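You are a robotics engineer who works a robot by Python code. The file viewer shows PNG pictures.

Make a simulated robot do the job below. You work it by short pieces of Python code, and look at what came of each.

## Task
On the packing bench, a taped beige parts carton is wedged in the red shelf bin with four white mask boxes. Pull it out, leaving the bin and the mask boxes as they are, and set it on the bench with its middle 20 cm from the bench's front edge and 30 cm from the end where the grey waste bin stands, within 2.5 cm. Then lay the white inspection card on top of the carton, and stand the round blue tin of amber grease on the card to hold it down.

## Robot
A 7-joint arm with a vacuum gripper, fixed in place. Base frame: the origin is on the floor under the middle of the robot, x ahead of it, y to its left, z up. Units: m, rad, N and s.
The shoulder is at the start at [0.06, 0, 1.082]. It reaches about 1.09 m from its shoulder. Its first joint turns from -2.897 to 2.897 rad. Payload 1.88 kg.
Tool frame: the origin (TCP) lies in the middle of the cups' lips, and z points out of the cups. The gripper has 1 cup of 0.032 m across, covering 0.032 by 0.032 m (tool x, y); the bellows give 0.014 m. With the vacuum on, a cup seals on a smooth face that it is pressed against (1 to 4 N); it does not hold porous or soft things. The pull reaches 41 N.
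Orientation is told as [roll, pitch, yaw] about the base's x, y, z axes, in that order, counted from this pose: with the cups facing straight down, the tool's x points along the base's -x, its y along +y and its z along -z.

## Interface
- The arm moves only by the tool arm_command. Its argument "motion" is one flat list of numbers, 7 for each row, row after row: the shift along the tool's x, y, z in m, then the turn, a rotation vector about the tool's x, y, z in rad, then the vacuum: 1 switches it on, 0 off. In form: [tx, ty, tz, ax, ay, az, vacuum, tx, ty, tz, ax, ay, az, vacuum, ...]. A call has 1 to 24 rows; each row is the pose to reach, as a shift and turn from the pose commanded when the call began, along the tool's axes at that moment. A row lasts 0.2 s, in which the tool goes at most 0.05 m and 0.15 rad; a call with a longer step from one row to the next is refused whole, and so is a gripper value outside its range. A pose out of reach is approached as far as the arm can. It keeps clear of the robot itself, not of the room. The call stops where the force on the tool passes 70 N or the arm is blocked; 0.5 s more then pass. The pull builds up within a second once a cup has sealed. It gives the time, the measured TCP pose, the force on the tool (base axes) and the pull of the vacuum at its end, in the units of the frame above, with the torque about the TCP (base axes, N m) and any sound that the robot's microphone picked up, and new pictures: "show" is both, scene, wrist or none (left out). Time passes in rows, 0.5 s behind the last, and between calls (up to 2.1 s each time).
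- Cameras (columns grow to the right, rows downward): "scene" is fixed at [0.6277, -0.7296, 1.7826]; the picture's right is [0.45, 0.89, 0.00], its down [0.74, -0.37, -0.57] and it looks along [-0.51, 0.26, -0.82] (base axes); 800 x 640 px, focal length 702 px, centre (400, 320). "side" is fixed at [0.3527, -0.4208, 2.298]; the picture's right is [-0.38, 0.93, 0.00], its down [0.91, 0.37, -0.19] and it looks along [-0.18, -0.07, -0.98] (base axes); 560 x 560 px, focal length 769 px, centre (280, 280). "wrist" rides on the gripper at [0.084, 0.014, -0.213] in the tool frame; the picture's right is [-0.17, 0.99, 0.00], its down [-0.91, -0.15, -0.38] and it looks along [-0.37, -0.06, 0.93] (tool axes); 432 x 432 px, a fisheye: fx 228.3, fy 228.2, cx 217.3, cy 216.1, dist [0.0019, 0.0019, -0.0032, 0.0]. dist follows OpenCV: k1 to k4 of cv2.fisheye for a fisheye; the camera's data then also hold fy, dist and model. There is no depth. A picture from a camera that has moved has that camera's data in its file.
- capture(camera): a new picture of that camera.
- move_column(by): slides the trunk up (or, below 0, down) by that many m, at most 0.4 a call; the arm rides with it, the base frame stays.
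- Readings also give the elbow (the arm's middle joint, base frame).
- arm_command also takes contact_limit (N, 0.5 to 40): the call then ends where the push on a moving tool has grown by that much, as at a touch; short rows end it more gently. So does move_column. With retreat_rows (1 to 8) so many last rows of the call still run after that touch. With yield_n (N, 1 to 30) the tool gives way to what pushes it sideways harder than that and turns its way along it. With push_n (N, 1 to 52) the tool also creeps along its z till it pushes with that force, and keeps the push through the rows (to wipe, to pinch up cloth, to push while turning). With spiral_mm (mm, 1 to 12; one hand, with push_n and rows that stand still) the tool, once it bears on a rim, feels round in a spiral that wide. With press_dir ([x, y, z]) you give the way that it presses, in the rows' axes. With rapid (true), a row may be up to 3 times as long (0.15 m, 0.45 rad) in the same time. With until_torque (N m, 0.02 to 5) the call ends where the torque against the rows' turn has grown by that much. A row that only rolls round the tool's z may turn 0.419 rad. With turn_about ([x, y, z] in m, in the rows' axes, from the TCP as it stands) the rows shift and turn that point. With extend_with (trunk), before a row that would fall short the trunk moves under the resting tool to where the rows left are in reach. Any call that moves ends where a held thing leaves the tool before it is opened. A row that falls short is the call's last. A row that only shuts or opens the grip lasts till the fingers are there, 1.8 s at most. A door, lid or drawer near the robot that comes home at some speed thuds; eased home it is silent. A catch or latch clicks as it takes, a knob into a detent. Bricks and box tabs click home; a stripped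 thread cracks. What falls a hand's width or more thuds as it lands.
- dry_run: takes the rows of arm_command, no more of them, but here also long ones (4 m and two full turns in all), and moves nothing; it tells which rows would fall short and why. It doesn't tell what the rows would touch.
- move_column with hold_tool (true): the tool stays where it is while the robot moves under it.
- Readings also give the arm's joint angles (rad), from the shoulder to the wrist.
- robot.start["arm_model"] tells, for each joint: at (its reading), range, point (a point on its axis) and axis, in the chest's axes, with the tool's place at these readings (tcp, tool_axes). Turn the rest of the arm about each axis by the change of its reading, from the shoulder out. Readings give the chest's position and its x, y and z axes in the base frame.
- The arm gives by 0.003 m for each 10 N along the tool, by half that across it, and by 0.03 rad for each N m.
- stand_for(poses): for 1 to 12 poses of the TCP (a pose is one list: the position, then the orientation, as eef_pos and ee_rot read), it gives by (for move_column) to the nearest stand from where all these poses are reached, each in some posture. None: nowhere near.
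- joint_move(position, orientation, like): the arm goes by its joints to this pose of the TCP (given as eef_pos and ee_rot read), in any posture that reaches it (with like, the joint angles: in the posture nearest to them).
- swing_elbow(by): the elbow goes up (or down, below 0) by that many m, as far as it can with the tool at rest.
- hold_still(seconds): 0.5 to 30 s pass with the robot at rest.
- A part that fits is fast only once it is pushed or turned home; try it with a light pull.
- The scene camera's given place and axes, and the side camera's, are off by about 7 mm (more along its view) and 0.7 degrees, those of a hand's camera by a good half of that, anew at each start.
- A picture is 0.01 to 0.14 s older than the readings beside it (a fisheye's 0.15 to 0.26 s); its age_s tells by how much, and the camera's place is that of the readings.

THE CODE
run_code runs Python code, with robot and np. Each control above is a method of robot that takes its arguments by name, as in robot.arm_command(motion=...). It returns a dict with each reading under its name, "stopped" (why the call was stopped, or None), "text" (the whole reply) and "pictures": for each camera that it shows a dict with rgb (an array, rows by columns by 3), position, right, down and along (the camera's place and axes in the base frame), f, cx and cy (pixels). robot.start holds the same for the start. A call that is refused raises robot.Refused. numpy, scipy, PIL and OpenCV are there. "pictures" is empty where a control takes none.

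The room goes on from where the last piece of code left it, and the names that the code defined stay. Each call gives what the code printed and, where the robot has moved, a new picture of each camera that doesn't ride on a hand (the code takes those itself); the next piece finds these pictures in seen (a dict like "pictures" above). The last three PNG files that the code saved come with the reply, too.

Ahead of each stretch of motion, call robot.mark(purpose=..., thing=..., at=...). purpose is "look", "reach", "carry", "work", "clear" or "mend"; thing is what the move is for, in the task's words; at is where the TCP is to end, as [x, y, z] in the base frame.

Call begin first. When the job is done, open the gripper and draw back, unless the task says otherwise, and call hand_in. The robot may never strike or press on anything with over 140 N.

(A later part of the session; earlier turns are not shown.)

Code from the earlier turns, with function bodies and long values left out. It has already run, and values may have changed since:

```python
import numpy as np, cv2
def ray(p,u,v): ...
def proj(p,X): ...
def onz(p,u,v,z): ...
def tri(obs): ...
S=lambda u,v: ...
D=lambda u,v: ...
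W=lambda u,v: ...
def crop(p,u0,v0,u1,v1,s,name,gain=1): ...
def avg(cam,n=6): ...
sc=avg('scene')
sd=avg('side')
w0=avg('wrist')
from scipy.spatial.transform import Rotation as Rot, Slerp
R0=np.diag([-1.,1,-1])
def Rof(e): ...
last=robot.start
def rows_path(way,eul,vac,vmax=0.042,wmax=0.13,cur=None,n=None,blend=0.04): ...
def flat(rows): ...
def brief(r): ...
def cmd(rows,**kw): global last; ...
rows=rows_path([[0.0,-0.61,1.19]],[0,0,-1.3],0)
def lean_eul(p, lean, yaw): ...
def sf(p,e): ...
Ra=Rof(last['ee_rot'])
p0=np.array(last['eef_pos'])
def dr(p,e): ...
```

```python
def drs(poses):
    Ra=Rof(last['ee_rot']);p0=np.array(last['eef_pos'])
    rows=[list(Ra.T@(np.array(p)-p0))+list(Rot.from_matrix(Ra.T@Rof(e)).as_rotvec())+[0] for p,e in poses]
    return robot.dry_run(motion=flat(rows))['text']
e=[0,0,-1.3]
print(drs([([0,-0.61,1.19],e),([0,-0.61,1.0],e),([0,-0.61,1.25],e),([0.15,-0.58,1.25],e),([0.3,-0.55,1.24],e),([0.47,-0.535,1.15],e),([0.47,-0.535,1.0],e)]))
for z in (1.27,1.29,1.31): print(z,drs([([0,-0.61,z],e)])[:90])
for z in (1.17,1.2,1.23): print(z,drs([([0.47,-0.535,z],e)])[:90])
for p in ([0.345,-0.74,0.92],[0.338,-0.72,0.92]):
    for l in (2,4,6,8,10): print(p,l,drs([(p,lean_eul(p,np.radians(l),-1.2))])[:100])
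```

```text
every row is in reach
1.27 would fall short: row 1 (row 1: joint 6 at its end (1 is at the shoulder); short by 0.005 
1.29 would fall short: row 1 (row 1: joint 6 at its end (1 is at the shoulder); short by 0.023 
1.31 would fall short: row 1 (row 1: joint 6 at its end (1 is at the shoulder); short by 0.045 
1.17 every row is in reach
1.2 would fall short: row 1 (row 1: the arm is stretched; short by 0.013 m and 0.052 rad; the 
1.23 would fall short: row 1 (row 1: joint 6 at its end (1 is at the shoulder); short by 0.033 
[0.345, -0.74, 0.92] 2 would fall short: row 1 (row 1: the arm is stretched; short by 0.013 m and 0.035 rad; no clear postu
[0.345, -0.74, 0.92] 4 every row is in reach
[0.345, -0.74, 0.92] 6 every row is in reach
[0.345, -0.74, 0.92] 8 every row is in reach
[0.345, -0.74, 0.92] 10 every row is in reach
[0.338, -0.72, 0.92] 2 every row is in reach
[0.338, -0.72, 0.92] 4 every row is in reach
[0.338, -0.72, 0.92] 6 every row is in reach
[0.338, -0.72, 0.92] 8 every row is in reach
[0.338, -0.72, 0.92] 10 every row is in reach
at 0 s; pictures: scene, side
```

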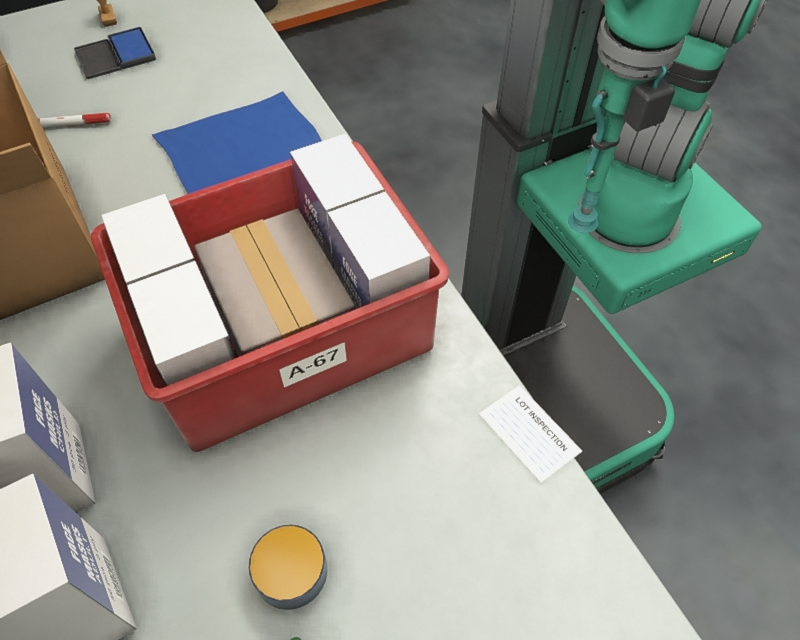

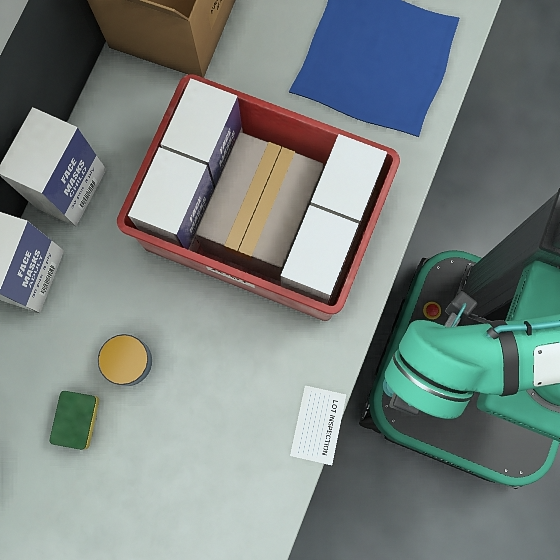

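```python
robot.mark(purpose="reach",thing="taped beige parts carton",at=[0.0,-0.61,1.17])
rows=rows_path([[0.0,-0.61,1.17]],[0,0,-1.3],0)
cmd(rows)
w1=avg('wrist'); sc1=avg('scene',3); sd1=avg('side',3); L1=last
print({k:v for k,v in w1.items() if k!='rgb'})
crop(w1,0,0,432,432,3,'c.png',1.0)
```

```text
{'stopped': None, 'time_s': 3.7, 'eef_pos': [0.0002, -0.6103, 1.1696], 'ee_rot': [-0.004, 0.002, -1.302], 'ft_force': [-0.1, 0.2, 0.3], 'ft_torque': [0.03, -0.02, -0.01], 'pull': 0.0, 'joint angles': [1.667, 0.515, 0.037, 0.929, -0.688, 2.042, -1.049], 'elbow': [0.0383, -0.2345, 1.4053], 'trunk travel left (down, up)': [-0.525, 0.065]}
{'position': array([-0.0067, -0.525 ,  1.3834]), 'right': array([ 0.9949,  0.1005, -0.0021]), 'down': array([ 0.0941, -0.9234,  0.3721]), 'along': array([ 0.0354, -0.3704, -0.9282]), 'f': 228.3, 'cx': 217.3, 'cy': 216.1, 'fy': 228.2, 'dist': array([ 0.0019,  0.0019, -0.0032,  0.    ]), 'model': 'fisheye', 'age_s': 0.212}
at 4 s; pictures: scene, side, c.png
```

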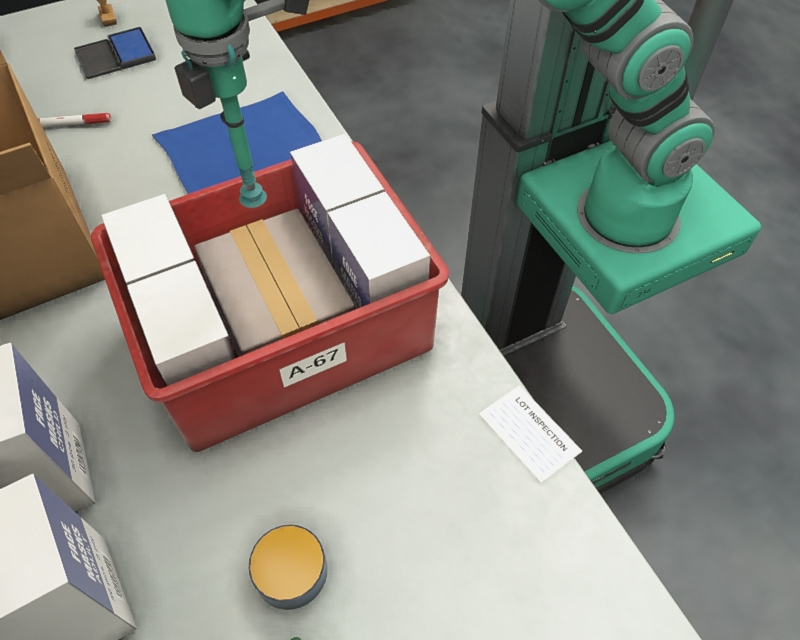

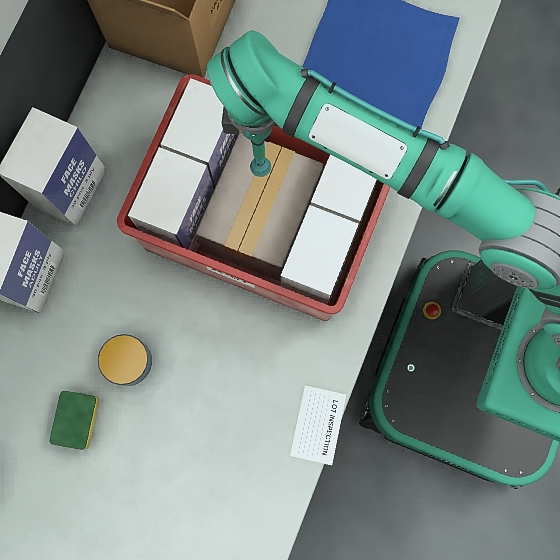

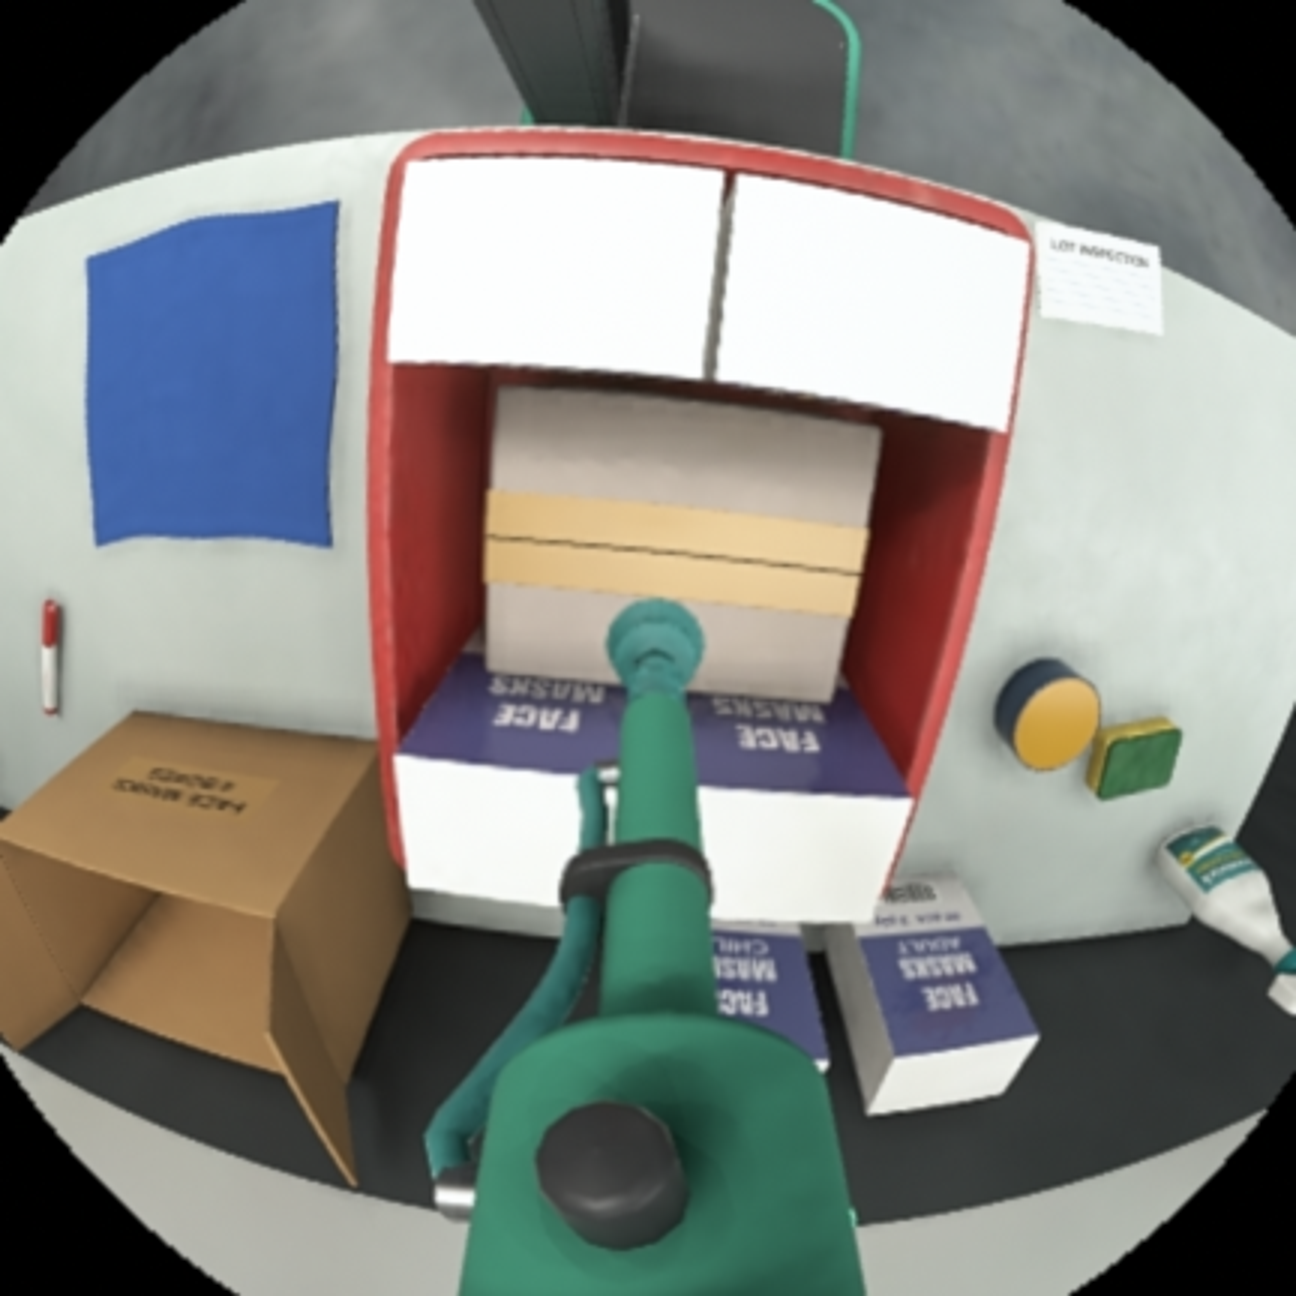

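```python
crop(sc1,213,155,293,235,10,'a.png')
crop(sd1,220,125,300,205,10,'b.png')
crop(w1,140,100,320,280,6,'c.png',1.4)
print(proj(sc1,L1['eef_pos']),proj(sd1,L1['eef_pos']))
```

```text
[254.9902 189.4043] [252.7123 165.5965]
at 4 s; pictures: a.png, b.png, c.png
```

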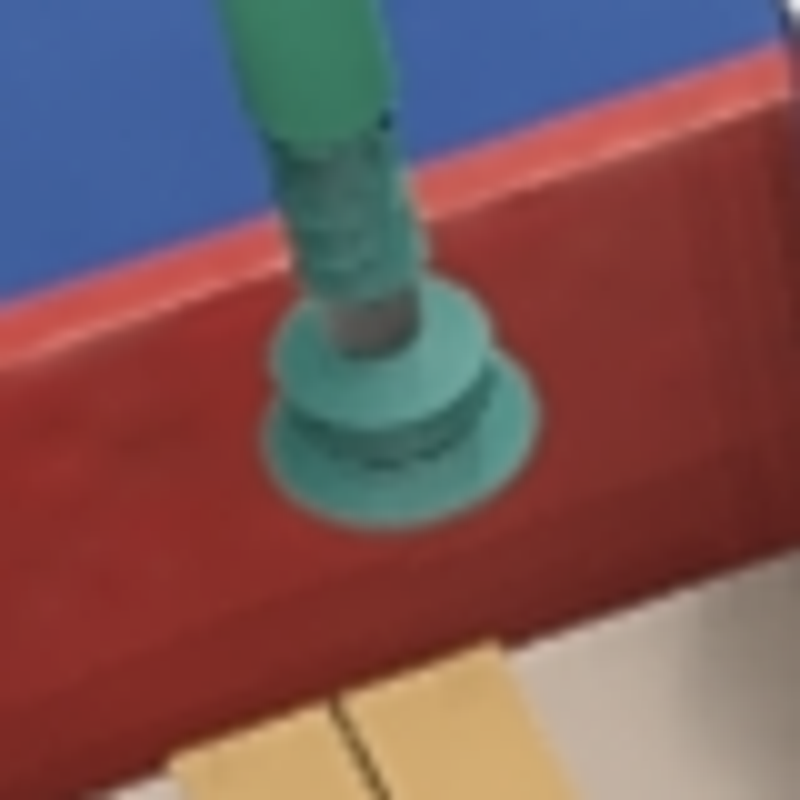

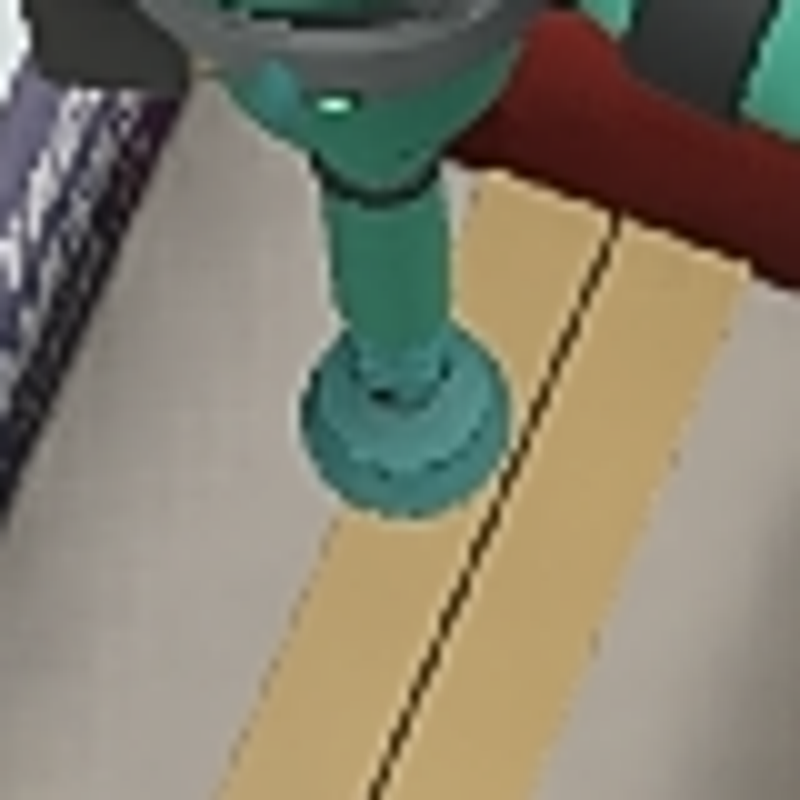

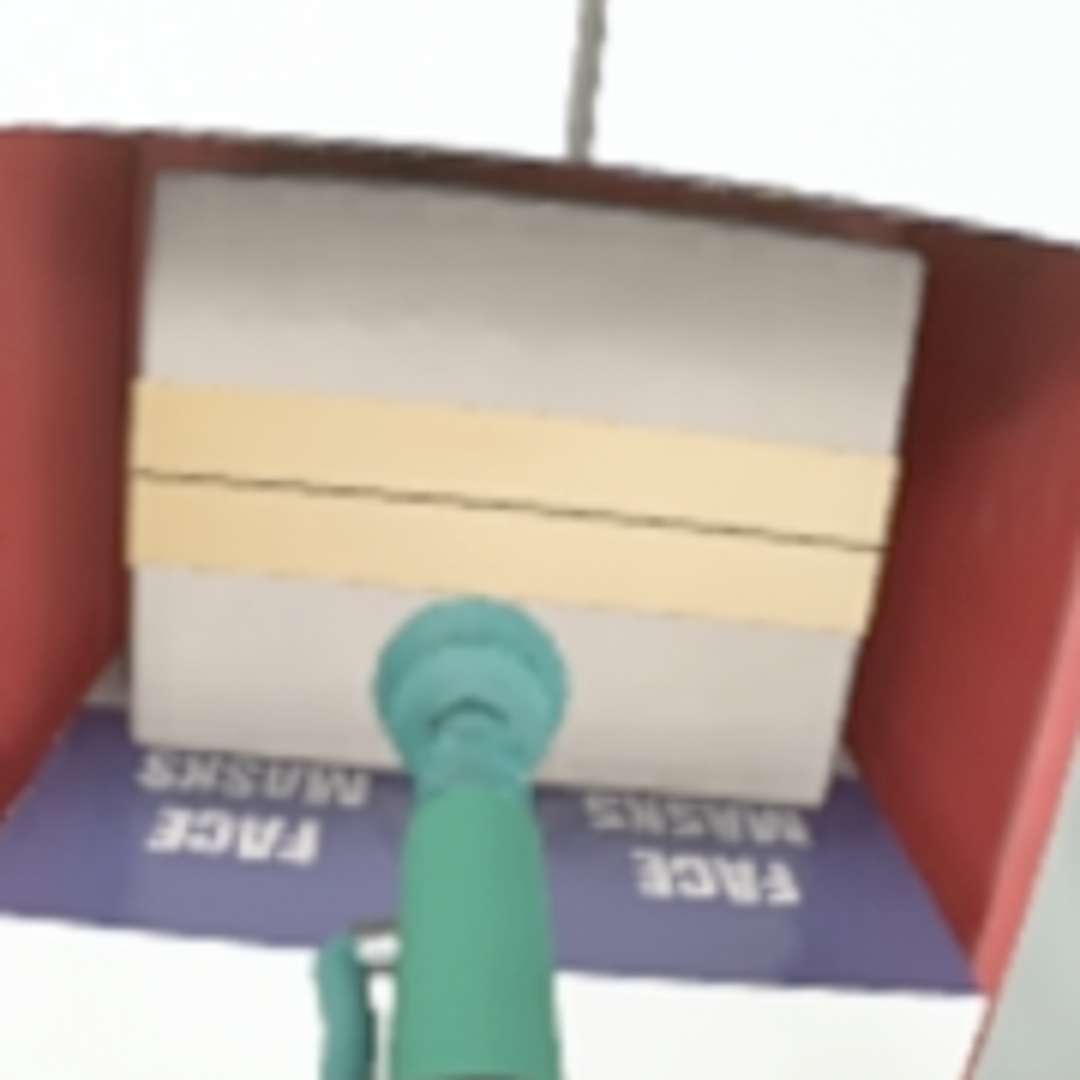

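```python
from scipy.optimize import least_squares
V={'sc':(sc,'scene',None),'sd':(sd,'side',None),'w0':(w0,'wrist',robot.start),'w1':(w1,'wrist',L1)}
S=lambda u,v:('sc',u/2,v/2); D=lambda u,v:('sd',u/2.5,v/2.5); W=lambda u,v:('w0',u/2,v/2); W03=lambda u,v:('w0',u/3,v/3)
W1=lambda u,v:('w1',u/3,v/3); W16=lambda u,v:('w1',140+u/6,100+v/6)
OB={'card1':[S(959,827),D(762,965),W(343,369),W1(1042,317)],'card2':[S(1038,772),D(865,986),W(401,349),W1(1037,222)],
'card3':[S(1165,902),D(831,1163),W1(1160,246)],'card4':[S(1083,964),D(725,1139),W(381,460),W1(1163,335)],
'tin':[('sc',230+452/8,505+461/8),D(307,898),W03(217,712),W1(1055,723)],
'seamL':[S(493,448),D(703,367),W16(133,472)],'seamR':[D(597,626),W16(886,549),W03(166,440)],
'tapeL1':[S(461,460),D(671,355),W16(128,565),W03(105,184)],'tapeL2':[S(526,440),D(738,379),W16(135,378)],
'tapeR1':[D(564,613),W16(865,636),W03(143,448)],'tapeR2':[D(629,642),W16(901,457)],
'c1':[S(390,491),D(603,331),W16(133,743),W03(61,222)],'c2':[S(483,703),D(491,586),W03(92,468),W16(824,806)],
'c3':[S(597,418),W16(156,171)],'c4':[W16(925,258),S(712,614)],
'A1':[S(205,432),D(477,197),W1(408,887)],'A2':[S(331,389),D(593,239),W1(394,753)],'B1':[S(315,729),D(321,539),W1(873,921)],'B2':[S(457,671),D(441,586),W1(913,798),W03(22,537)],
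'C1':[S(581,304),D(847,335),W1(388,361)],'C2':[S(693,267),D(967,379),W1(407,162)],'D1':[S(736,561),D(703,690),W(138,302),W1(1006,432)],'D2':[S(858,511),D(826,739),W(229,274),W1(1030,241)],
'cloth1':[S(304,270),W1(96,546)],'cloth2':[S(567,183),D(1148,44),W1(87,258)],'cloth3':[D(723,231),W1(332,547)],'cloth4':[D(1048,342),W1(339,201)],
'estop':[D(1081,775),W03(696,235)],
}
KN=[(np.array(robot.start['eef_pos']),('sc',550+33.2,180+42.0)),(np.array(L1['eef_pos']),('sc',213+40.1,155+42.5)),(np.array(L1['eef_pos']),('sd',220+40.6,125+41.9)),
    (np.array(robot.start['eef_pos']),('w0',180+38.8,180+34.6))]
ONB=['card1','card2','card3','card4']   # on the bench
SAMEZ=[['A1','A2','B1','B2','C1','C2','D1','D2'],['seamL','seamR','tapeL1','tapeL2','tapeR1','tapeR2','c1','c2','c3','c4']]
ZK={}
def adj(p,x):
    q=dict(p);B=np.array([p['right'],p['down'],p['along']]).T
    U,_,Vt=np.linalg.svd(B);B=U@Vt
    q['position']=p['position']+B@x[:3]; B2=B@Rot.from_rotvec(x[3:]).as_matrix()
    q['right'],q['down'],q['along']=B2.T; return q
IDX={'scene':0,'side':6,'wrist':12}
def solve(verbose=True):
    global CAL,PT,ZB,C
    names=list(OB); wv=[k for k in V if V[k][1]=='wrist']
    X0=[tri([(V[c][0],u,v) for c,u,v in OB[n]])[0] for n in names]
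    x0=np.r_[np.zeros(18),0.88,np.zeros(6*len(wv)),np.ravel(X0)]; o=19+6*len(wv)
    def cams(x):
        cs={k:adj(p,x[IDX[t]:IDX[t]+6]) for k,(p,t,_) in V.items()}
        for i,k in enumerate(wv): cs[k]=adj(cs[k],x[19+6*i:25+6*i])
        return cs
    def res(x,show=False):
        cs=cams(x);P=dict(zip(names,x[o:].reshape(-1,3)));r=[]
        for n in names:
            for c,u,v in OB[n]:
                e=proj(cs[c],P[n])-[u,v]; r+=list(e/0.6)
                if show and np.linalg.norm(e)>1.2: print('res',n,c,e)
        for X,(c,u,v) in KN:
            e=proj(cs[c],X)-[u,v]; r+=list(e/0.8)
            if show: print('kn',c,e)
        for n in ONB: r.append((P[n][2]-x[18])/0.001)
        for g in SAMEZ:
            m=np.mean([P[n][2] for n in g]); r+=[(P[n][2]-m)/0.0015 for n in g]
        for n,z in ZK.items(): r.append(((x[18] if n=='bench' else P[n][2])-z)/0.001)
        r+=list(x[:18]/np.array([.005,.005,.009,.008,.008,.008]*2+[.003,.003,.005,.005,.005,.005]))
        r+=list(x[19:o]/np.array([.0007]*3+[.002]*3)[np.arange(o-19)%6])
        return np.array(r)
    s=least_squares(res,x0,loss='soft_l1',f_scale=1.5)
    res(s.x,verbose);CAL=s.x[:18];ZB=s.x[18];PT=dict(zip(names,s.x[o:].reshape(-1,3)));C=cams(s.x)
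    print('cost',s.cost,'bench',ZB,'\n',CAL.reshape(3,6))
    if verbose:
        for n in names: print(n,PT[n])
def fix(p,t): return adj(p,CAL[IDX[t]:IDX[t]+6])
solve()
print('carton centre',np.mean([PT[k] for k in('c1','c2','c3','c4')],0),(PT['seamL']+PT['seamR'])/2)
print('end',[onz(C['w0'],u/3,v/3,ZB) for u,v in ((270,977),(400,981),(503,981),(597,973))],[onz(C['w1'],u/3,v/3,ZB) for u,v in ((1240,828),(1294,705))])
print('front',[onz(C['w0'],u/3,v/3,ZB) for u,v in ((524,0),(600,435))],onz(C['sc'],699,639,ZB),onz(C['sc'],255,0,ZB),onz(C['sd'],288,559,ZB),onz(C['sd'],501,0,ZB))
```

```text
res c2 w0 [1.2669 0.0827]
kn sc [-0.1542 -0.2096]
kn sc [-0.3552  0.4909]
kn sd [ 0.4193 -0.9211]
kn w0 [ 0.2233 -0.0326]
cost 37.60964123606926 bench 0.9051867127585045 
 [[ 0.0025 -0.007  -0.0003  0.0031 -0.0001  0.0035]
 [-0.0045  0.0018 -0.0018  0.0015 -0.0079  0.0062]
 [-0.0006  0.0003  0.0031 -0.0028 -0.0024  0.0002]]
card1 [ 0.2711 -0.4234  0.9051]
card2 [ 0.2585 -0.3501  0.9052]
card3 [ 0.3826 -0.3276  0.9051]
card4 [ 0.3946 -0.4023  0.9053]
tin [ 0.35   -0.739   0.9368]
seamL [-0.0878 -0.6119  1.0368]
seamR [ 0.1123 -0.6111  1.0375]
tapeL1 [-0.0884 -0.6363  1.0365]
tapeL2 [-0.0883 -0.5871  1.0348]
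tapeR1 [ 0.1116 -0.6357  1.0367]
tapeR2 [ 0.1126 -0.5862  1.0357]
c1 [-0.0863 -0.6892  1.0344]
c2 [ 0.1114 -0.6901  1.0353]
c3 [-0.0857 -0.533   1.0345]
c4 [ 0.1121 -0.5326  1.0332]
A1 [-0.1143 -0.7851  1.1146]
A2 [-0.1151 -0.7013  1.1139]
B1 [ 0.1397 -0.7839  1.1154]
B2 [ 0.1386 -0.7006  1.1147]
C1 [-0.1144 -0.5225  1.1151]
C2 [-0.1144 -0.4385  1.1152]
D1 [ 0.1386 -0.5225  1.1144]
D2 [ 0.139  -0.4383  1.1149]
cloth1 [-0.5137 -0.6722  0.8993]
cloth2 [-0.5123 -0.4068  0.9062]
cloth3 [-0.2396 -0.6586  0.9114]
cloth4 [-0.2519 -0.3948  0.9002]
estop [-0.0707 -0.1876  0.315 ]
carton centre [ 0.0129 -0.6112  1.0344] [ 0.0123 -0.6115  1.0372]
end [array([ 0.7455, -0.9048,  0.9052]), array([ 0.744 , -0.7015,  0.9052]), array([ 0.7472, -0.5681,  0.9052]), array([ 0.7431, -0.4554,  0.9052])] [array([ 0.7439, -0.8799,  0.9052]), array([ 0.7418, -0.713 ,  0.9052])]
front [array([-0.1829, -0.3371,  0.9052]), array([ 0.1909, -0.3392,  0.9052])] [ 0.6378 -0.3449  0.9052] [-0.8423 -0.3451  0.9052] [ 0.5578 -0.3414  0.9052] [-0.5795 -0.3427  0.9052]
at 4 s; pictures: none, as the robot has not moved
```

```python
robot.mark(purpose="reach",thing="taped beige parts carton",at=[0.0127,-0.6113,1.032])
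cmd(rows_path([[0.0127,-0.6113,1.09],[0.0127,-0.6113,1.052]],[0,0,-1.3],0))
rows=[[0,0,0.004*(i+1),0,0,0,1] for i in range(9)]
cmd(rows,contact_limit=3.0)
print(last['text'])
w2=avg('wrist',4);L2=last
crop(w2,0,0,432,432,3,'c.png',1.0)
```

```text
{'stopped': None, 'time_s': 5.0, 'eef_pos': [0.0138, -0.6103, 1.0522], 'ee_rot': [0.004, 0.001, -1.302], 'ft_force': [0.5, -0.1, 0.9], 'ft_torque': [0.02, 0.0, 0.0], 'pull': 0.0, 'joint angles': [1.648, 0.414, 0.223, 1.141, -0.483, 1.63, -0.836], 'elbow': [0.0415, -0.2302, 1.3987], 'trunk travel left (down, up)': [-0.525, 0.065]}
{'stopped': "stopped in row 5: the force on the tool changed by as much as was asked; the commanded pose now lies on the row's line, as far along as the tool got", 'time_s': 6.5, 'eef_pos': [0.0127, -0.6088, 1.0372], 'ee_rot': [0.008, -0.001, -1.301], 'ft_force': [-0.1, 0.0, -0.1], 'ft_torque': [-0.03, -0.02, 0.02], 'pull': 40.9, 'joint angles': [1.649, 0.414, 0.243, 1.155, -0.466, 1.59, -0.82], 'elbow': [0.0432, -0.2317, 1.3975], 'trunk travel left (down, up)': [-0.525, 0.065]}
  >> stopped in row 5: the force on the tool changed by as much as was asked; the commanded pose now lies on the row's line, as far along as the tool got
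time_s: 6.5
eef_pos: [0.0127, -0.6088, 1.0372]
ee_rot: [0.008, -0.001, -1.301]
ft_force: [-0.1, 0.0, -0.1]
ft_torque: [-0.03, -0.02, 0.02]
pull: 40.9
joint angles: [1.649, 0.414, 0.243, 1.155, -0.466, 1.59, -0.82]
elbow: [0.0432, -0.2317, 1.3975]
joints allow a turn about the tool's z of: [3.84, -2.094]
trunk travel left (down, up): [-0.525, 0.065]
chest position: [-0.0014, 0.0009, 1.0814]
chest axes: [[1.0, 0.0, 0.0006], [0.0, 1.0, -0.0003], [-0.0006, 0.0003, 1.0]]
stopped in row 5: the force on the tool changed by as much as was asked; the commanded pose now lies on the row's line, as far along as the tool got
at 7 s; pictures: scene, side, c.png
```

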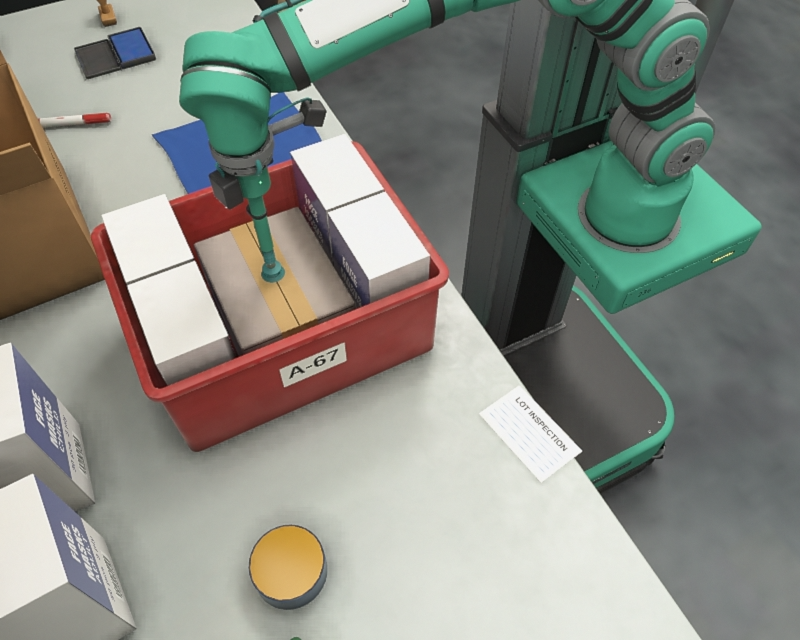

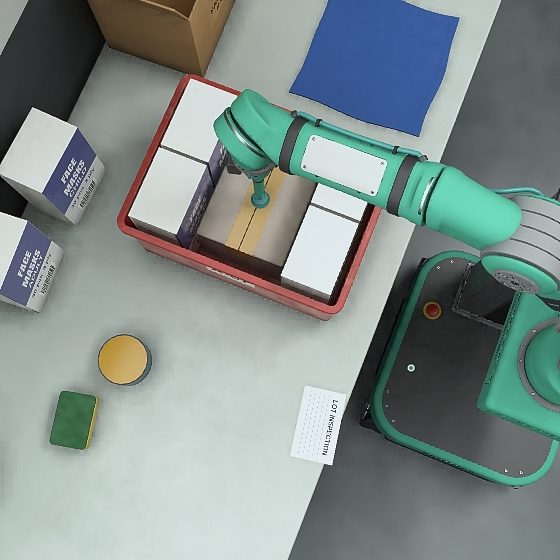

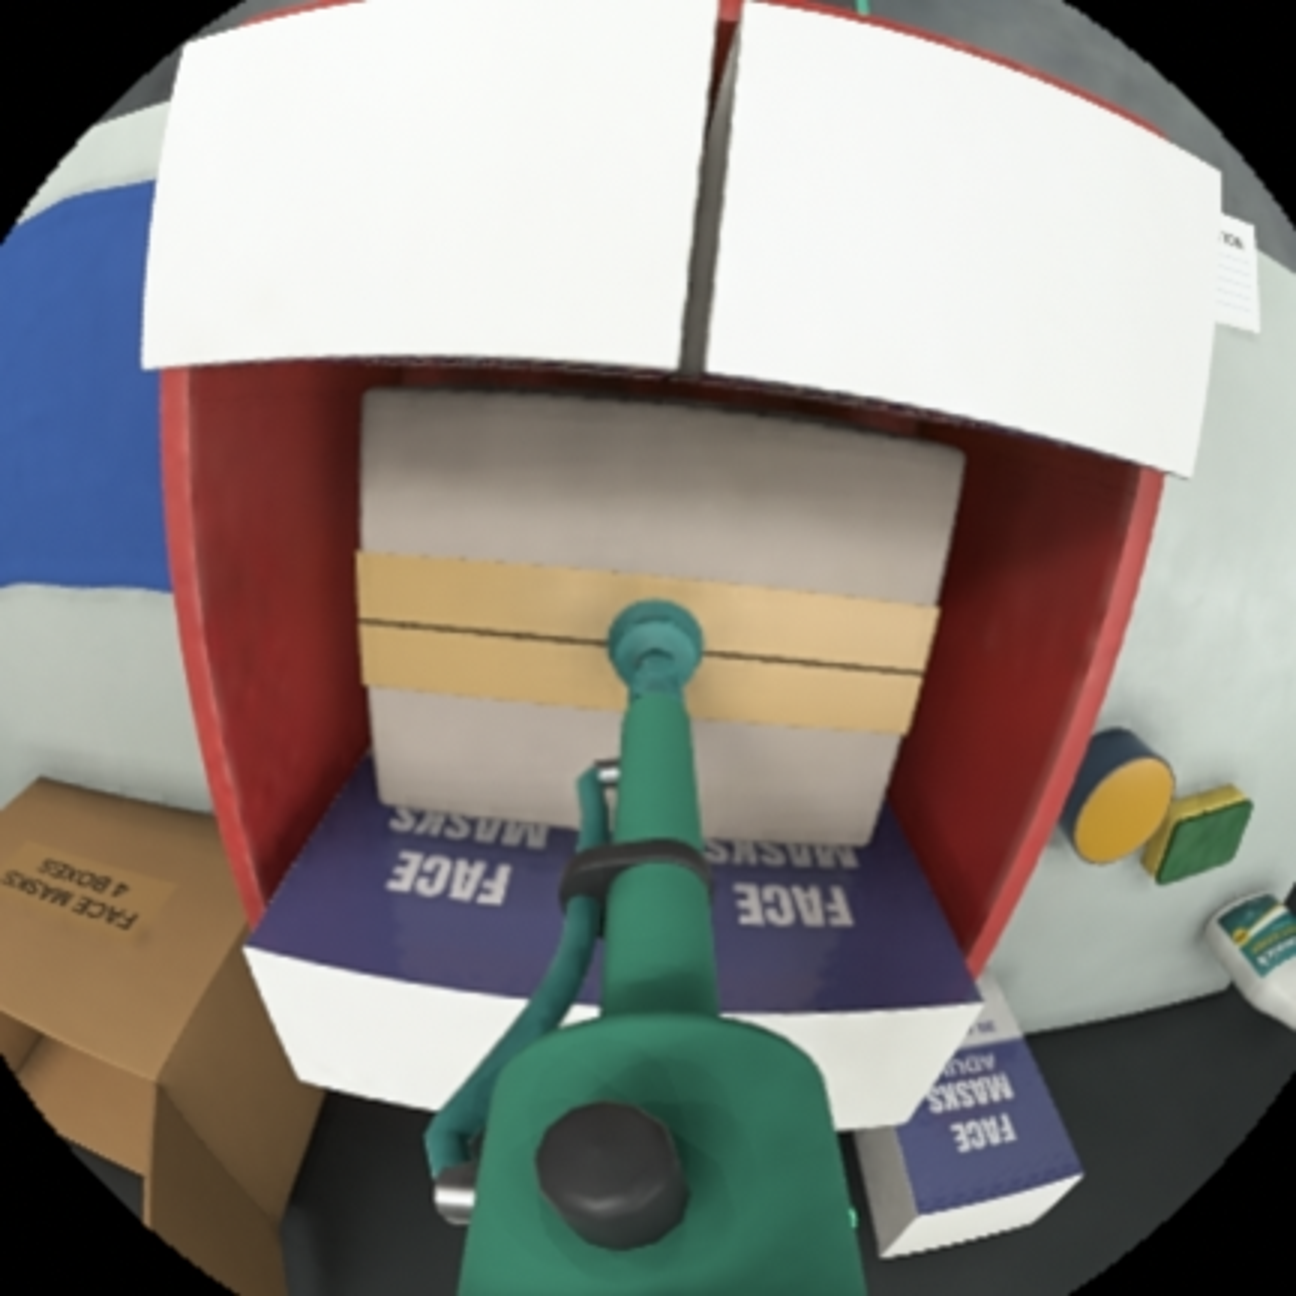

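```python
robot.mark(purpose="carry",thing="taped beige parts carton",at=[0.0127,-0.610,1.097])
last=robot.move_column(by=0.06,contact_limit=28); brief(last)
w3=avg('wrist',4);L3=last
crop(w3,0,0,432,432,3,'c.png',1.0)
```

```text
{'stopped': None, 'time_s': 11.0, 'eef_pos': [0.0141, -0.6108, 1.0998], 'ee_rot': [0.008, -0.002, -1.301], 'ft_force': [-0.7, -0.1, -3.1], 'ft_torque': [0.0, -0.05, 0.04], 'pull': 40.8, 'joint angles': [1.649, 0.422, 0.22, 1.164, -0.469, 1.597, -0.822], 'elbow': [0.0414, -0.2311, 1.4554], 'trunk travel left (down, up)': [-0.585, 0.005]}
at 11 s; pictures: scene, side, c.png
```

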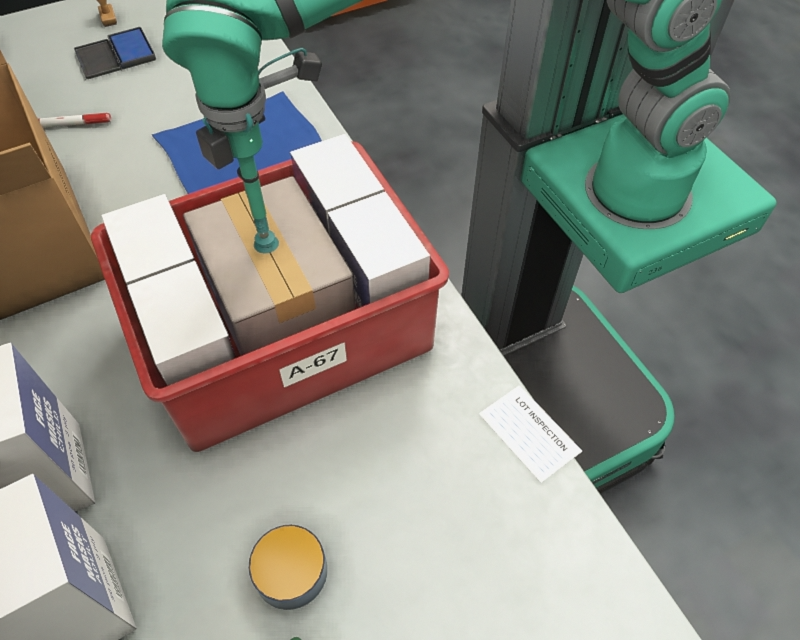

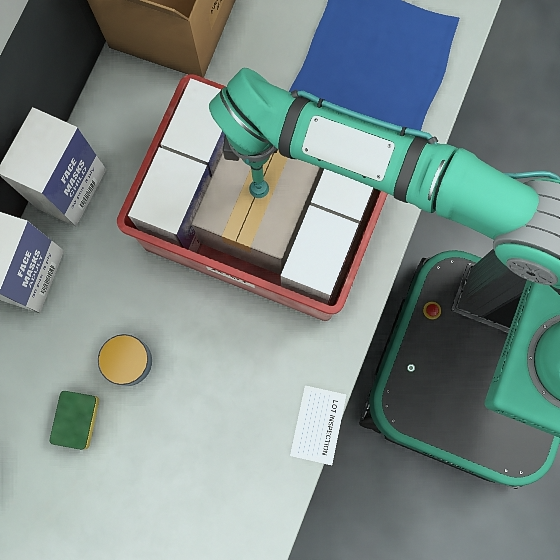

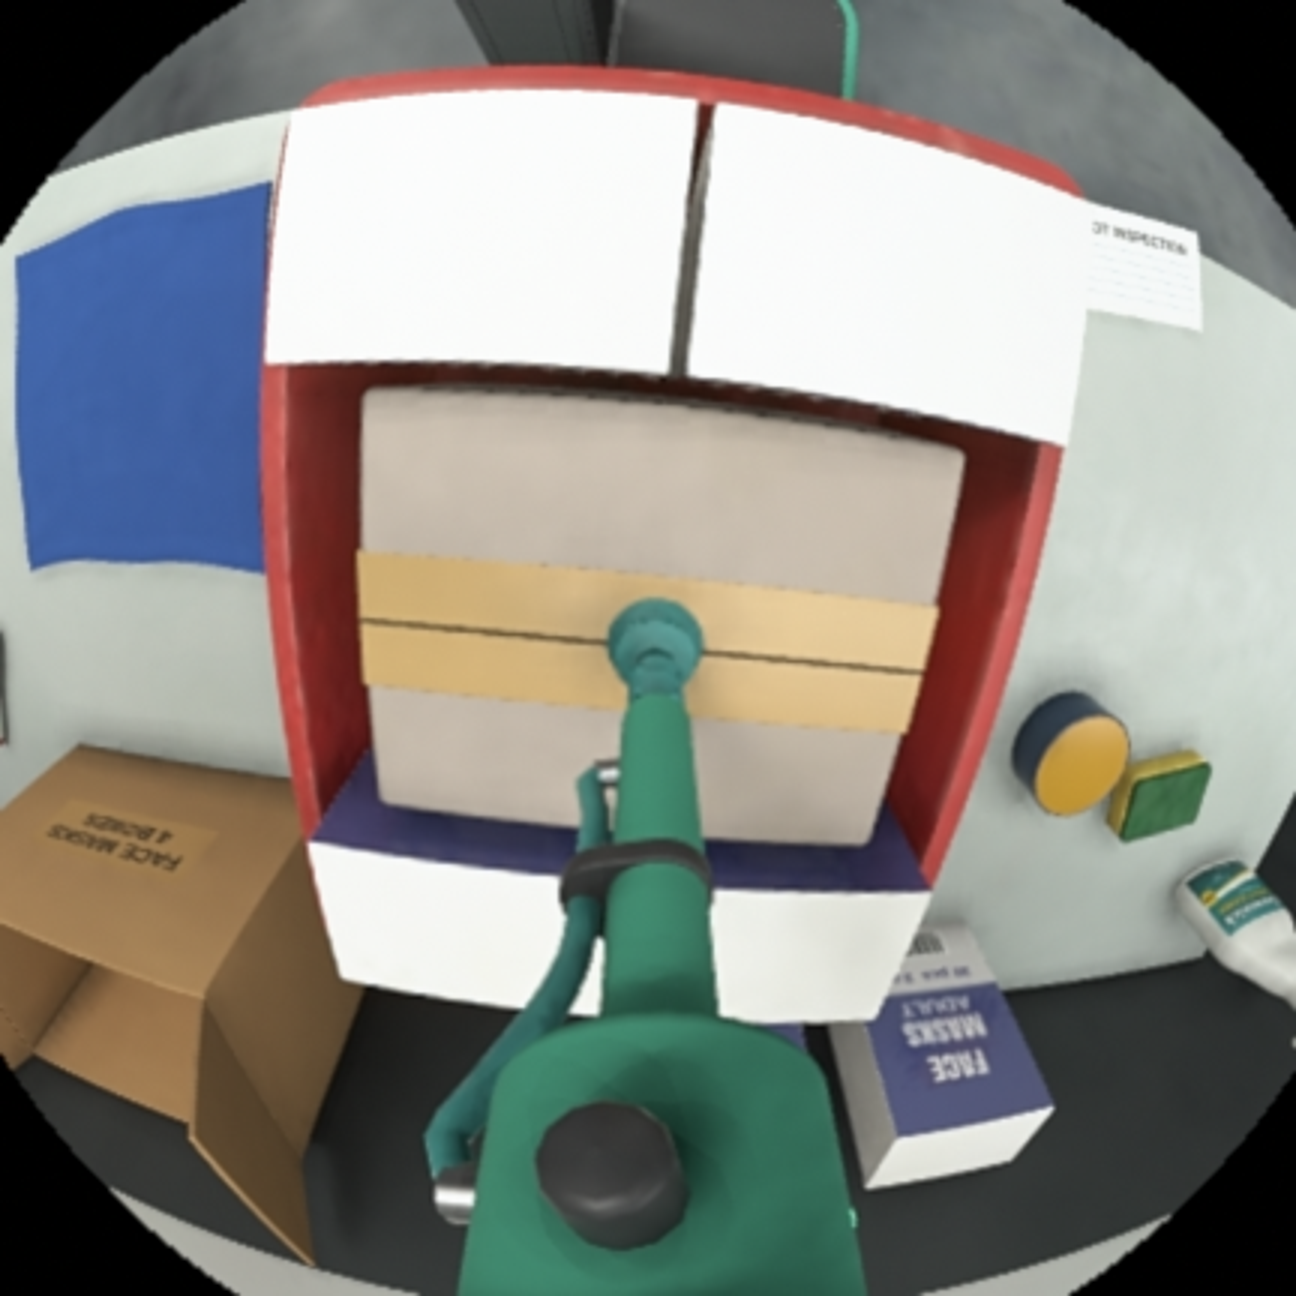

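```python
rows=rows_path([[0.0135,-0.6112,1.275],[0.30,-0.548,1.268],[0.447,-0.541,1.19]],[0.003,0,-1.3],1,vmax=0.036,blend=0.025)
print(len(rows)); t=robot.dry_run(motion=flat(rows))['text']; print(t)
Ra=Rof(last['ee_rot']); print(np.array([np.array(last['eef_pos'])+Ra@np.array(r[:3]) for r in rows]))
if t.startswith('every') and len(rows)<=24:
    robot.mark(purpose="carry",thing="taped beige parts carton",at=[0.447,-0.541,1.19])
    cmd(rows)
    w4=avg('wrist',6);L4=last; sc4=avg('scene',3); sd4=avg('side',3)
    crop(w4,0,0,432,432,3,'c.png',1.3)
```

```text
20
every row is in reach
[[ 0.0141 -0.6108  1.1088]
 [ 0.014  -0.6109  1.1336]
 [ 0.0139 -0.611   1.1673]
 [ 0.0137 -0.611   1.2023]
 [ 0.0136 -0.6111  1.2372]
 [ 0.0212 -0.6095  1.2699]
 [ 0.0544 -0.6022  1.274 ]
 [ 0.0886 -0.5946  1.2732]
 [ 0.1227 -0.5871  1.2723]
 [ 0.1568 -0.5796  1.2715]
 [ 0.1909 -0.5721  1.2707]
 [ 0.2251 -0.5645  1.2698]
 [ 0.2592 -0.557   1.269 ]
 [ 0.2933 -0.55    1.2666]
 [ 0.3257 -0.5468  1.2544]
 [ 0.3565 -0.5453  1.238 ]
 [ 0.3874 -0.5438  1.2216]
 [ 0.4172 -0.5424  1.2058]
 [ 0.439  -0.5414  1.1942]
 [ 0.447  -0.541   1.19  ]]
{'stopped': None, 'time_s': 16.1, 'eef_pos': [0.4451, -0.5401, 1.189], 'ee_rot': [0.002, -0.001, -1.293], 'ft_force': [-0.1, 0.3, -4.2], 'ft_torque': [0.01, 0.02, 0.01], 'pull': 40.7, 'joint angles': [0.951, 0.695, 0.024, 0.745, -0.695, 2.063, -0.353], 'elbow': [0.2277, -0.2355, 1.4158], 'trunk travel left (down, up)': [-0.585, 0.005]}
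at 16 s; pictures: scene, side, c.png
```

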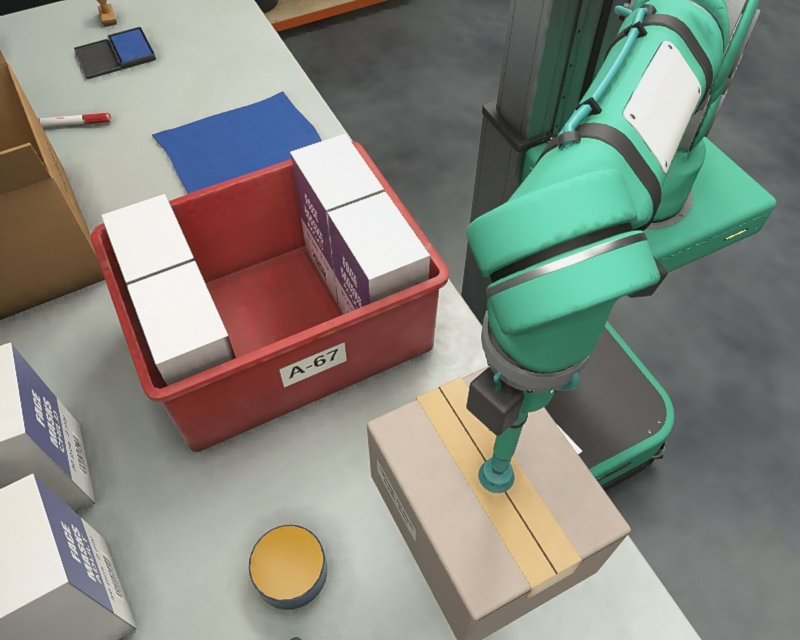

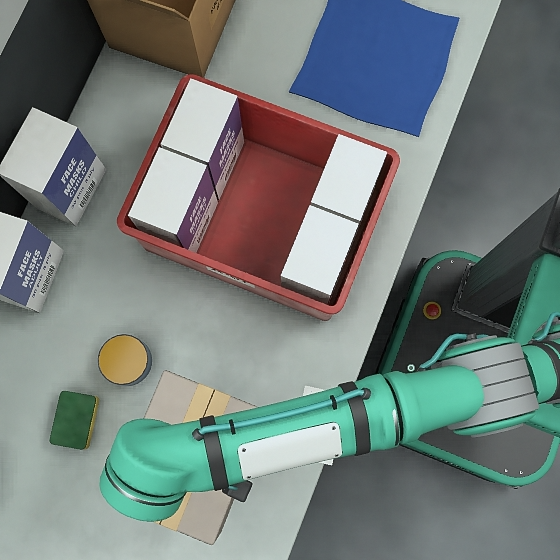

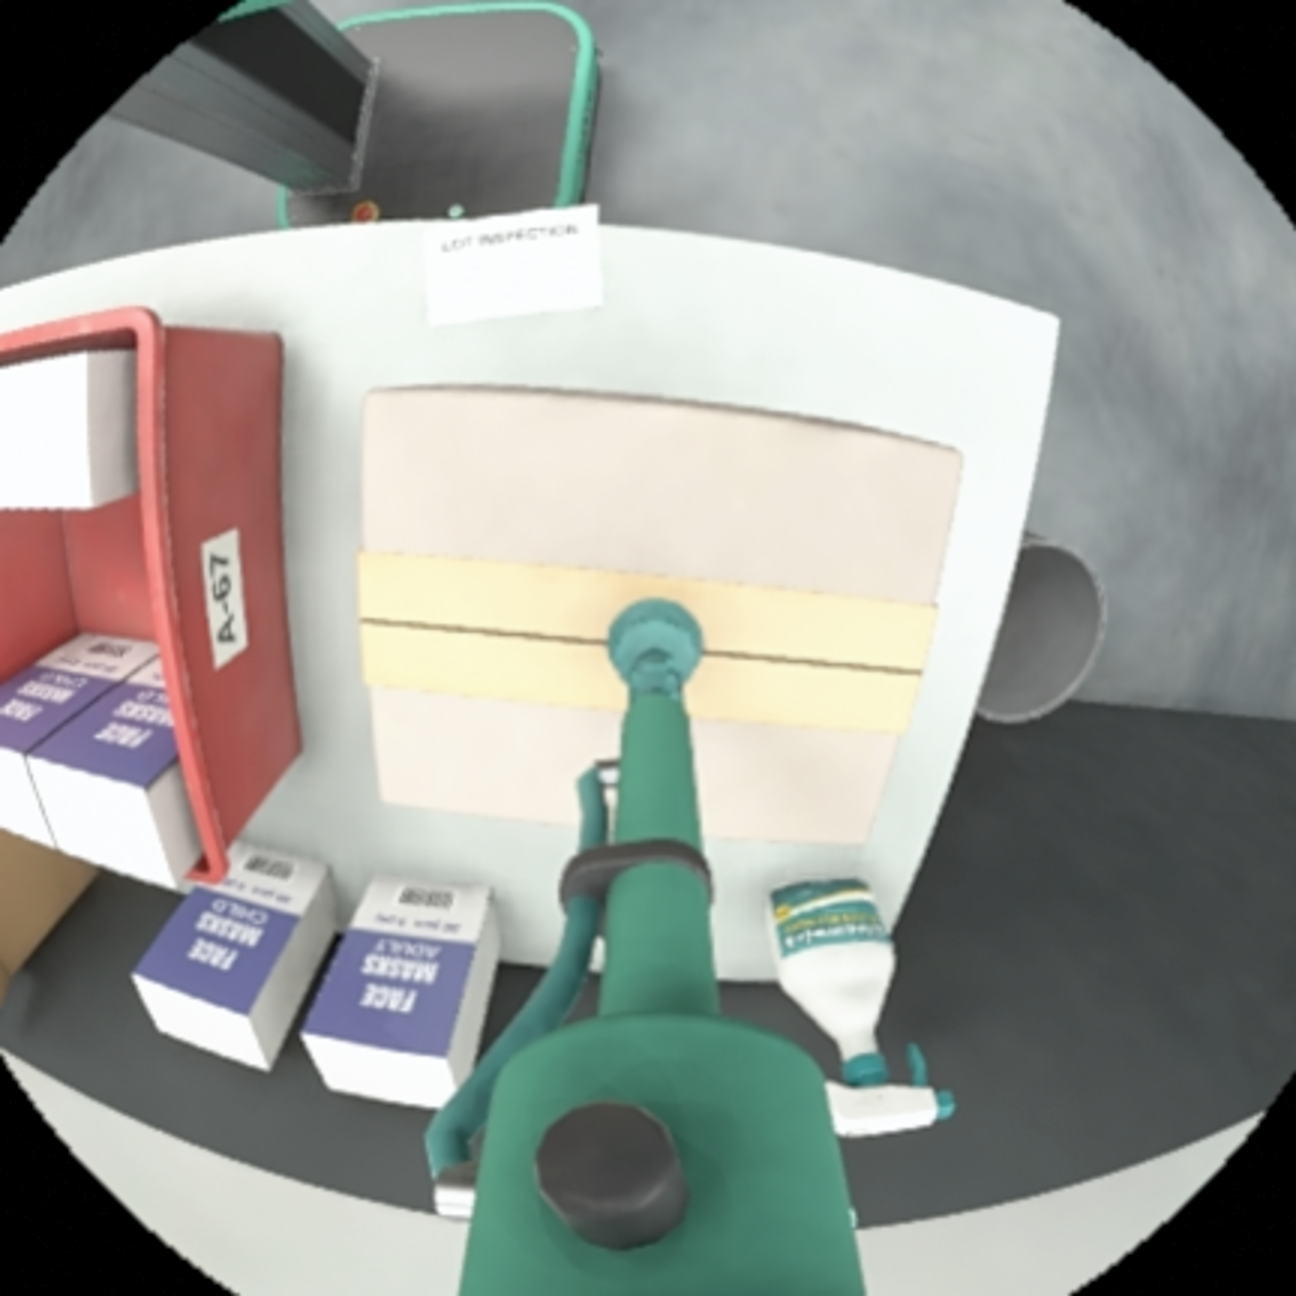

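```python
V['w4']=(w4,'wrist',L4);V['w3']=(w3,'wrist',L3);V['w2']=(w2,'wrist',L2)
W4=lambda u,v:('w4',u/3,v/3);W3=lambda u,v:('w3',u/3,v/3);W2=lambda u,v:('w2',u/3,v/3)
OB['card1'].append(W4(429,325));OB['card3']+= [W4(597,204),W3(1198,232),W2(1254,225)];OB['card4']+=[W4(604,304),W3(1203,331),W2(1261,333)]
OB['D1']+=[W4(92,508),W3(1066,446),W2(1193,477)];OB['D2']+=[W4(87,352),W2(1220,172)];OB['B2']+=[W4(146,788),W3(932,890),W2(983,1003)];OB['B1']+=[W4(179,891),W3(876,1020)]
OB['C1']+=[W3(266,364),W2(142,369)];OB['C2']+=[W2(183,45)];OB['A2']+=[W3(308,842),W2(244,948)];OB['A1']+=[W3(341,977),W2(300,1080)]
OB['estop'].append(W4(366,213));OB['tin']+=[W3(1080,765),W2(1123,809)]
KN.append((np.array(L4['eef_pos']),('sc',496.5,478.5)))
solve()
print('corner',onz(C['w4'],1059/3,319/3,ZB))
print('end',[onz(C['w4'],u/3,v/3,ZB) for u,v in ((1027,530),(976,712),(915,880))])
print('end w0',[onz(C['w0'],u/3,v/3,ZB) for u,v in ((270,977),(400,981),(503,981),(597,973))])
print('front',[onz(C['w4'],u/3,v/3,ZB) for u,v in ((100,260),(300,227),(620,225),(850,260))],onz(C['sc'],699,639,ZB),onz(C['sd'],288,559,ZB))
zt=L4['eef_pos'][2]
cc=np.array([onz(C['w4'],u/3,v/3,zt) for u,v in ((365,391),(964,452),(868,845),(380,802))]);print(cc,cc.mean(0)-L4['eef_pos'])
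```

```text
res c2 w0 [1.2806 0.134 ]
res B1 w4 [-0.6597 -1.0447]
res D2 sc [1.0933 0.5845]
kn sc [0.3609 0.088 ]
kn sc [-0.002   0.9035]
kn sd [ 0.1828 -0.3079]
kn w0 [0.2365 0.224 ]
kn sc [-0.5684 -1.3237]
cost 53.59492730320567 bench 0.9048534949076589 
 [[ 0.0009 -0.0087 -0.0004  0.0015  0.001   0.0044]
 [-0.0051  0.0007 -0.0029  0.0012 -0.0073  0.008 ]
 [-0.0007 -0.0003  0.0022 -0.0031 -0.0033  0.0027]]
card1 [ 0.2704 -0.4236  0.9048]
card2 [ 0.2582 -0.3503  0.9047]
card3 [ 0.3824 -0.328   0.9047]
card4 [ 0.3946 -0.4028  0.9052]
tin [ 0.3492 -0.7396  0.9366]
seamL [-0.0891 -0.6118  1.036 ]
seamR [ 0.1113 -0.6114  1.0369]
tapeL1 [-0.0898 -0.6362  1.0356]
tapeL2 [-0.0896 -0.587   1.0339]
tapeR1 [ 0.1105 -0.636   1.036 ]
tapeR2 [ 0.1117 -0.5864  1.035 ]
c1 [-0.0878 -0.6892  1.0336]
c2 [ 0.1101 -0.6904  1.0347]
c3 [-0.0869 -0.5328  1.0337]
c4 [ 0.1112 -0.5327  1.0326]
A1 [-0.1164 -0.7853  1.1138]
A2 [-0.1164 -0.7014  1.1135]
B1 [ 0.1384 -0.7847  1.1152]
B2 [ 0.1371 -0.7012  1.1137]
C1 [-0.1156 -0.5223  1.1141]
C2 [-0.1158 -0.4383  1.1141]
D1 [ 0.1377 -0.5222  1.114 ]
D2 [ 0.1381 -0.4383  1.1139]
cloth1 [-0.5166 -0.6717  0.8969]
cloth2 [-0.5149 -0.4056  0.9036]
cloth3 [-0.2407 -0.658   0.9118]
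cloth4 [-0.2532 -0.3941  0.8989]
estop [-0.0802 -0.1811  0.2689]
corner [ 0.7436 -0.3457  0.9049]
end [array([ 0.7481, -0.5213,  0.9049]), array([ 0.7466, -0.6872,  0.9049]), array([ 0.7463, -0.8803,  0.9049])]
end w0 [array([ 0.7449, -0.9067,  0.9049]), array([ 0.744 , -0.7032,  0.9049]), array([ 0.7476, -0.5696,  0.9049]), array([ 0.7439, -0.4567,  0.9049])]
front [array([-0.0675, -0.3404,  0.9049]), array([ 0.1535, -0.3415,  0.9049]), array([ 0.4   , -0.3428,  0.9049]), array([ 0.5646, -0.3443,  0.9049])] [ 0.6379 -0.3455  0.9049] [ 0.5579 -0.3421  0.9049]
[[ 0.3436 -0.4631  1.189 ]
 [ 0.5376 -0.4618  1.189 ]
 [ 0.5397 -0.6177  1.189 ]
 [ 0.3433 -0.6184  1.189 ]] [-0.004  -0.0002  0.    ]
at 16 s; pictures: none, as the robot has not moved
```

```python
robot.mark(purpose="carry",thing="taped beige parts carton",at=[0.448,-0.542,1.031])
cmd(rows_path([[0.4475,-0.542,1.048]],[0.002,0,-1.298],1,vmax=0.036))
rows=[[0,0,0.004*(i+1),0,0,0,1] for i in range(8)]
cmd(rows,contact_limit=4.0)
w5=avg('wrist',4);L5=last
crop(w5,0,0,432,432,3,'c.png',1.0)
```

```text
{'stopped': None, 'time_s': 17.7, 'eef_pos': [0.4489, -0.5406, 1.0469], 'ee_rot': [0.002, -0.002, -1.303], 'ft_force': [-0.1, -0.5, -4.1], 'ft_torque': [0.01, -0.03, 0.01], 'pull': 40.7, 'joint angles': [0.948, 0.592, 0.258, 0.962, -0.468, 1.585, -0.115], 'elbow': [0.2227, -0.232, 1.402], 'trunk travel left (down, up)': [-0.585, 0.005]}
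{'stopped': "stopped in row 6: the force on the tool changed by as much as was asked; the commanded pose now lies on the row's line, as far along as the tool got", 'time_s': 19.4, 'eef_pos': [0.4491, -0.542, 1.0305], 'ee_rot': [0.002, 0.0, -1.303], 'ft_force': [-0.4, 0.7, -3.1], 'ft_torque': [0.03, 0.02, 0.0], 'pull': 40.9, 'joint angles': [0.949, 0.595, 0.276, 0.972, -0.454, 1.546, -0.099], 'elbow': [0.2279, -0.2346, 1.4008], 'trunk travel left (down, up)': [-0.583, 0.007]}
  >> stopped in row 6: the force on the tool changed by as much as was asked; the commanded pose now lies on the row's line, as far along as the tool got
at 19 s; pictures: scene, side, c.png
```

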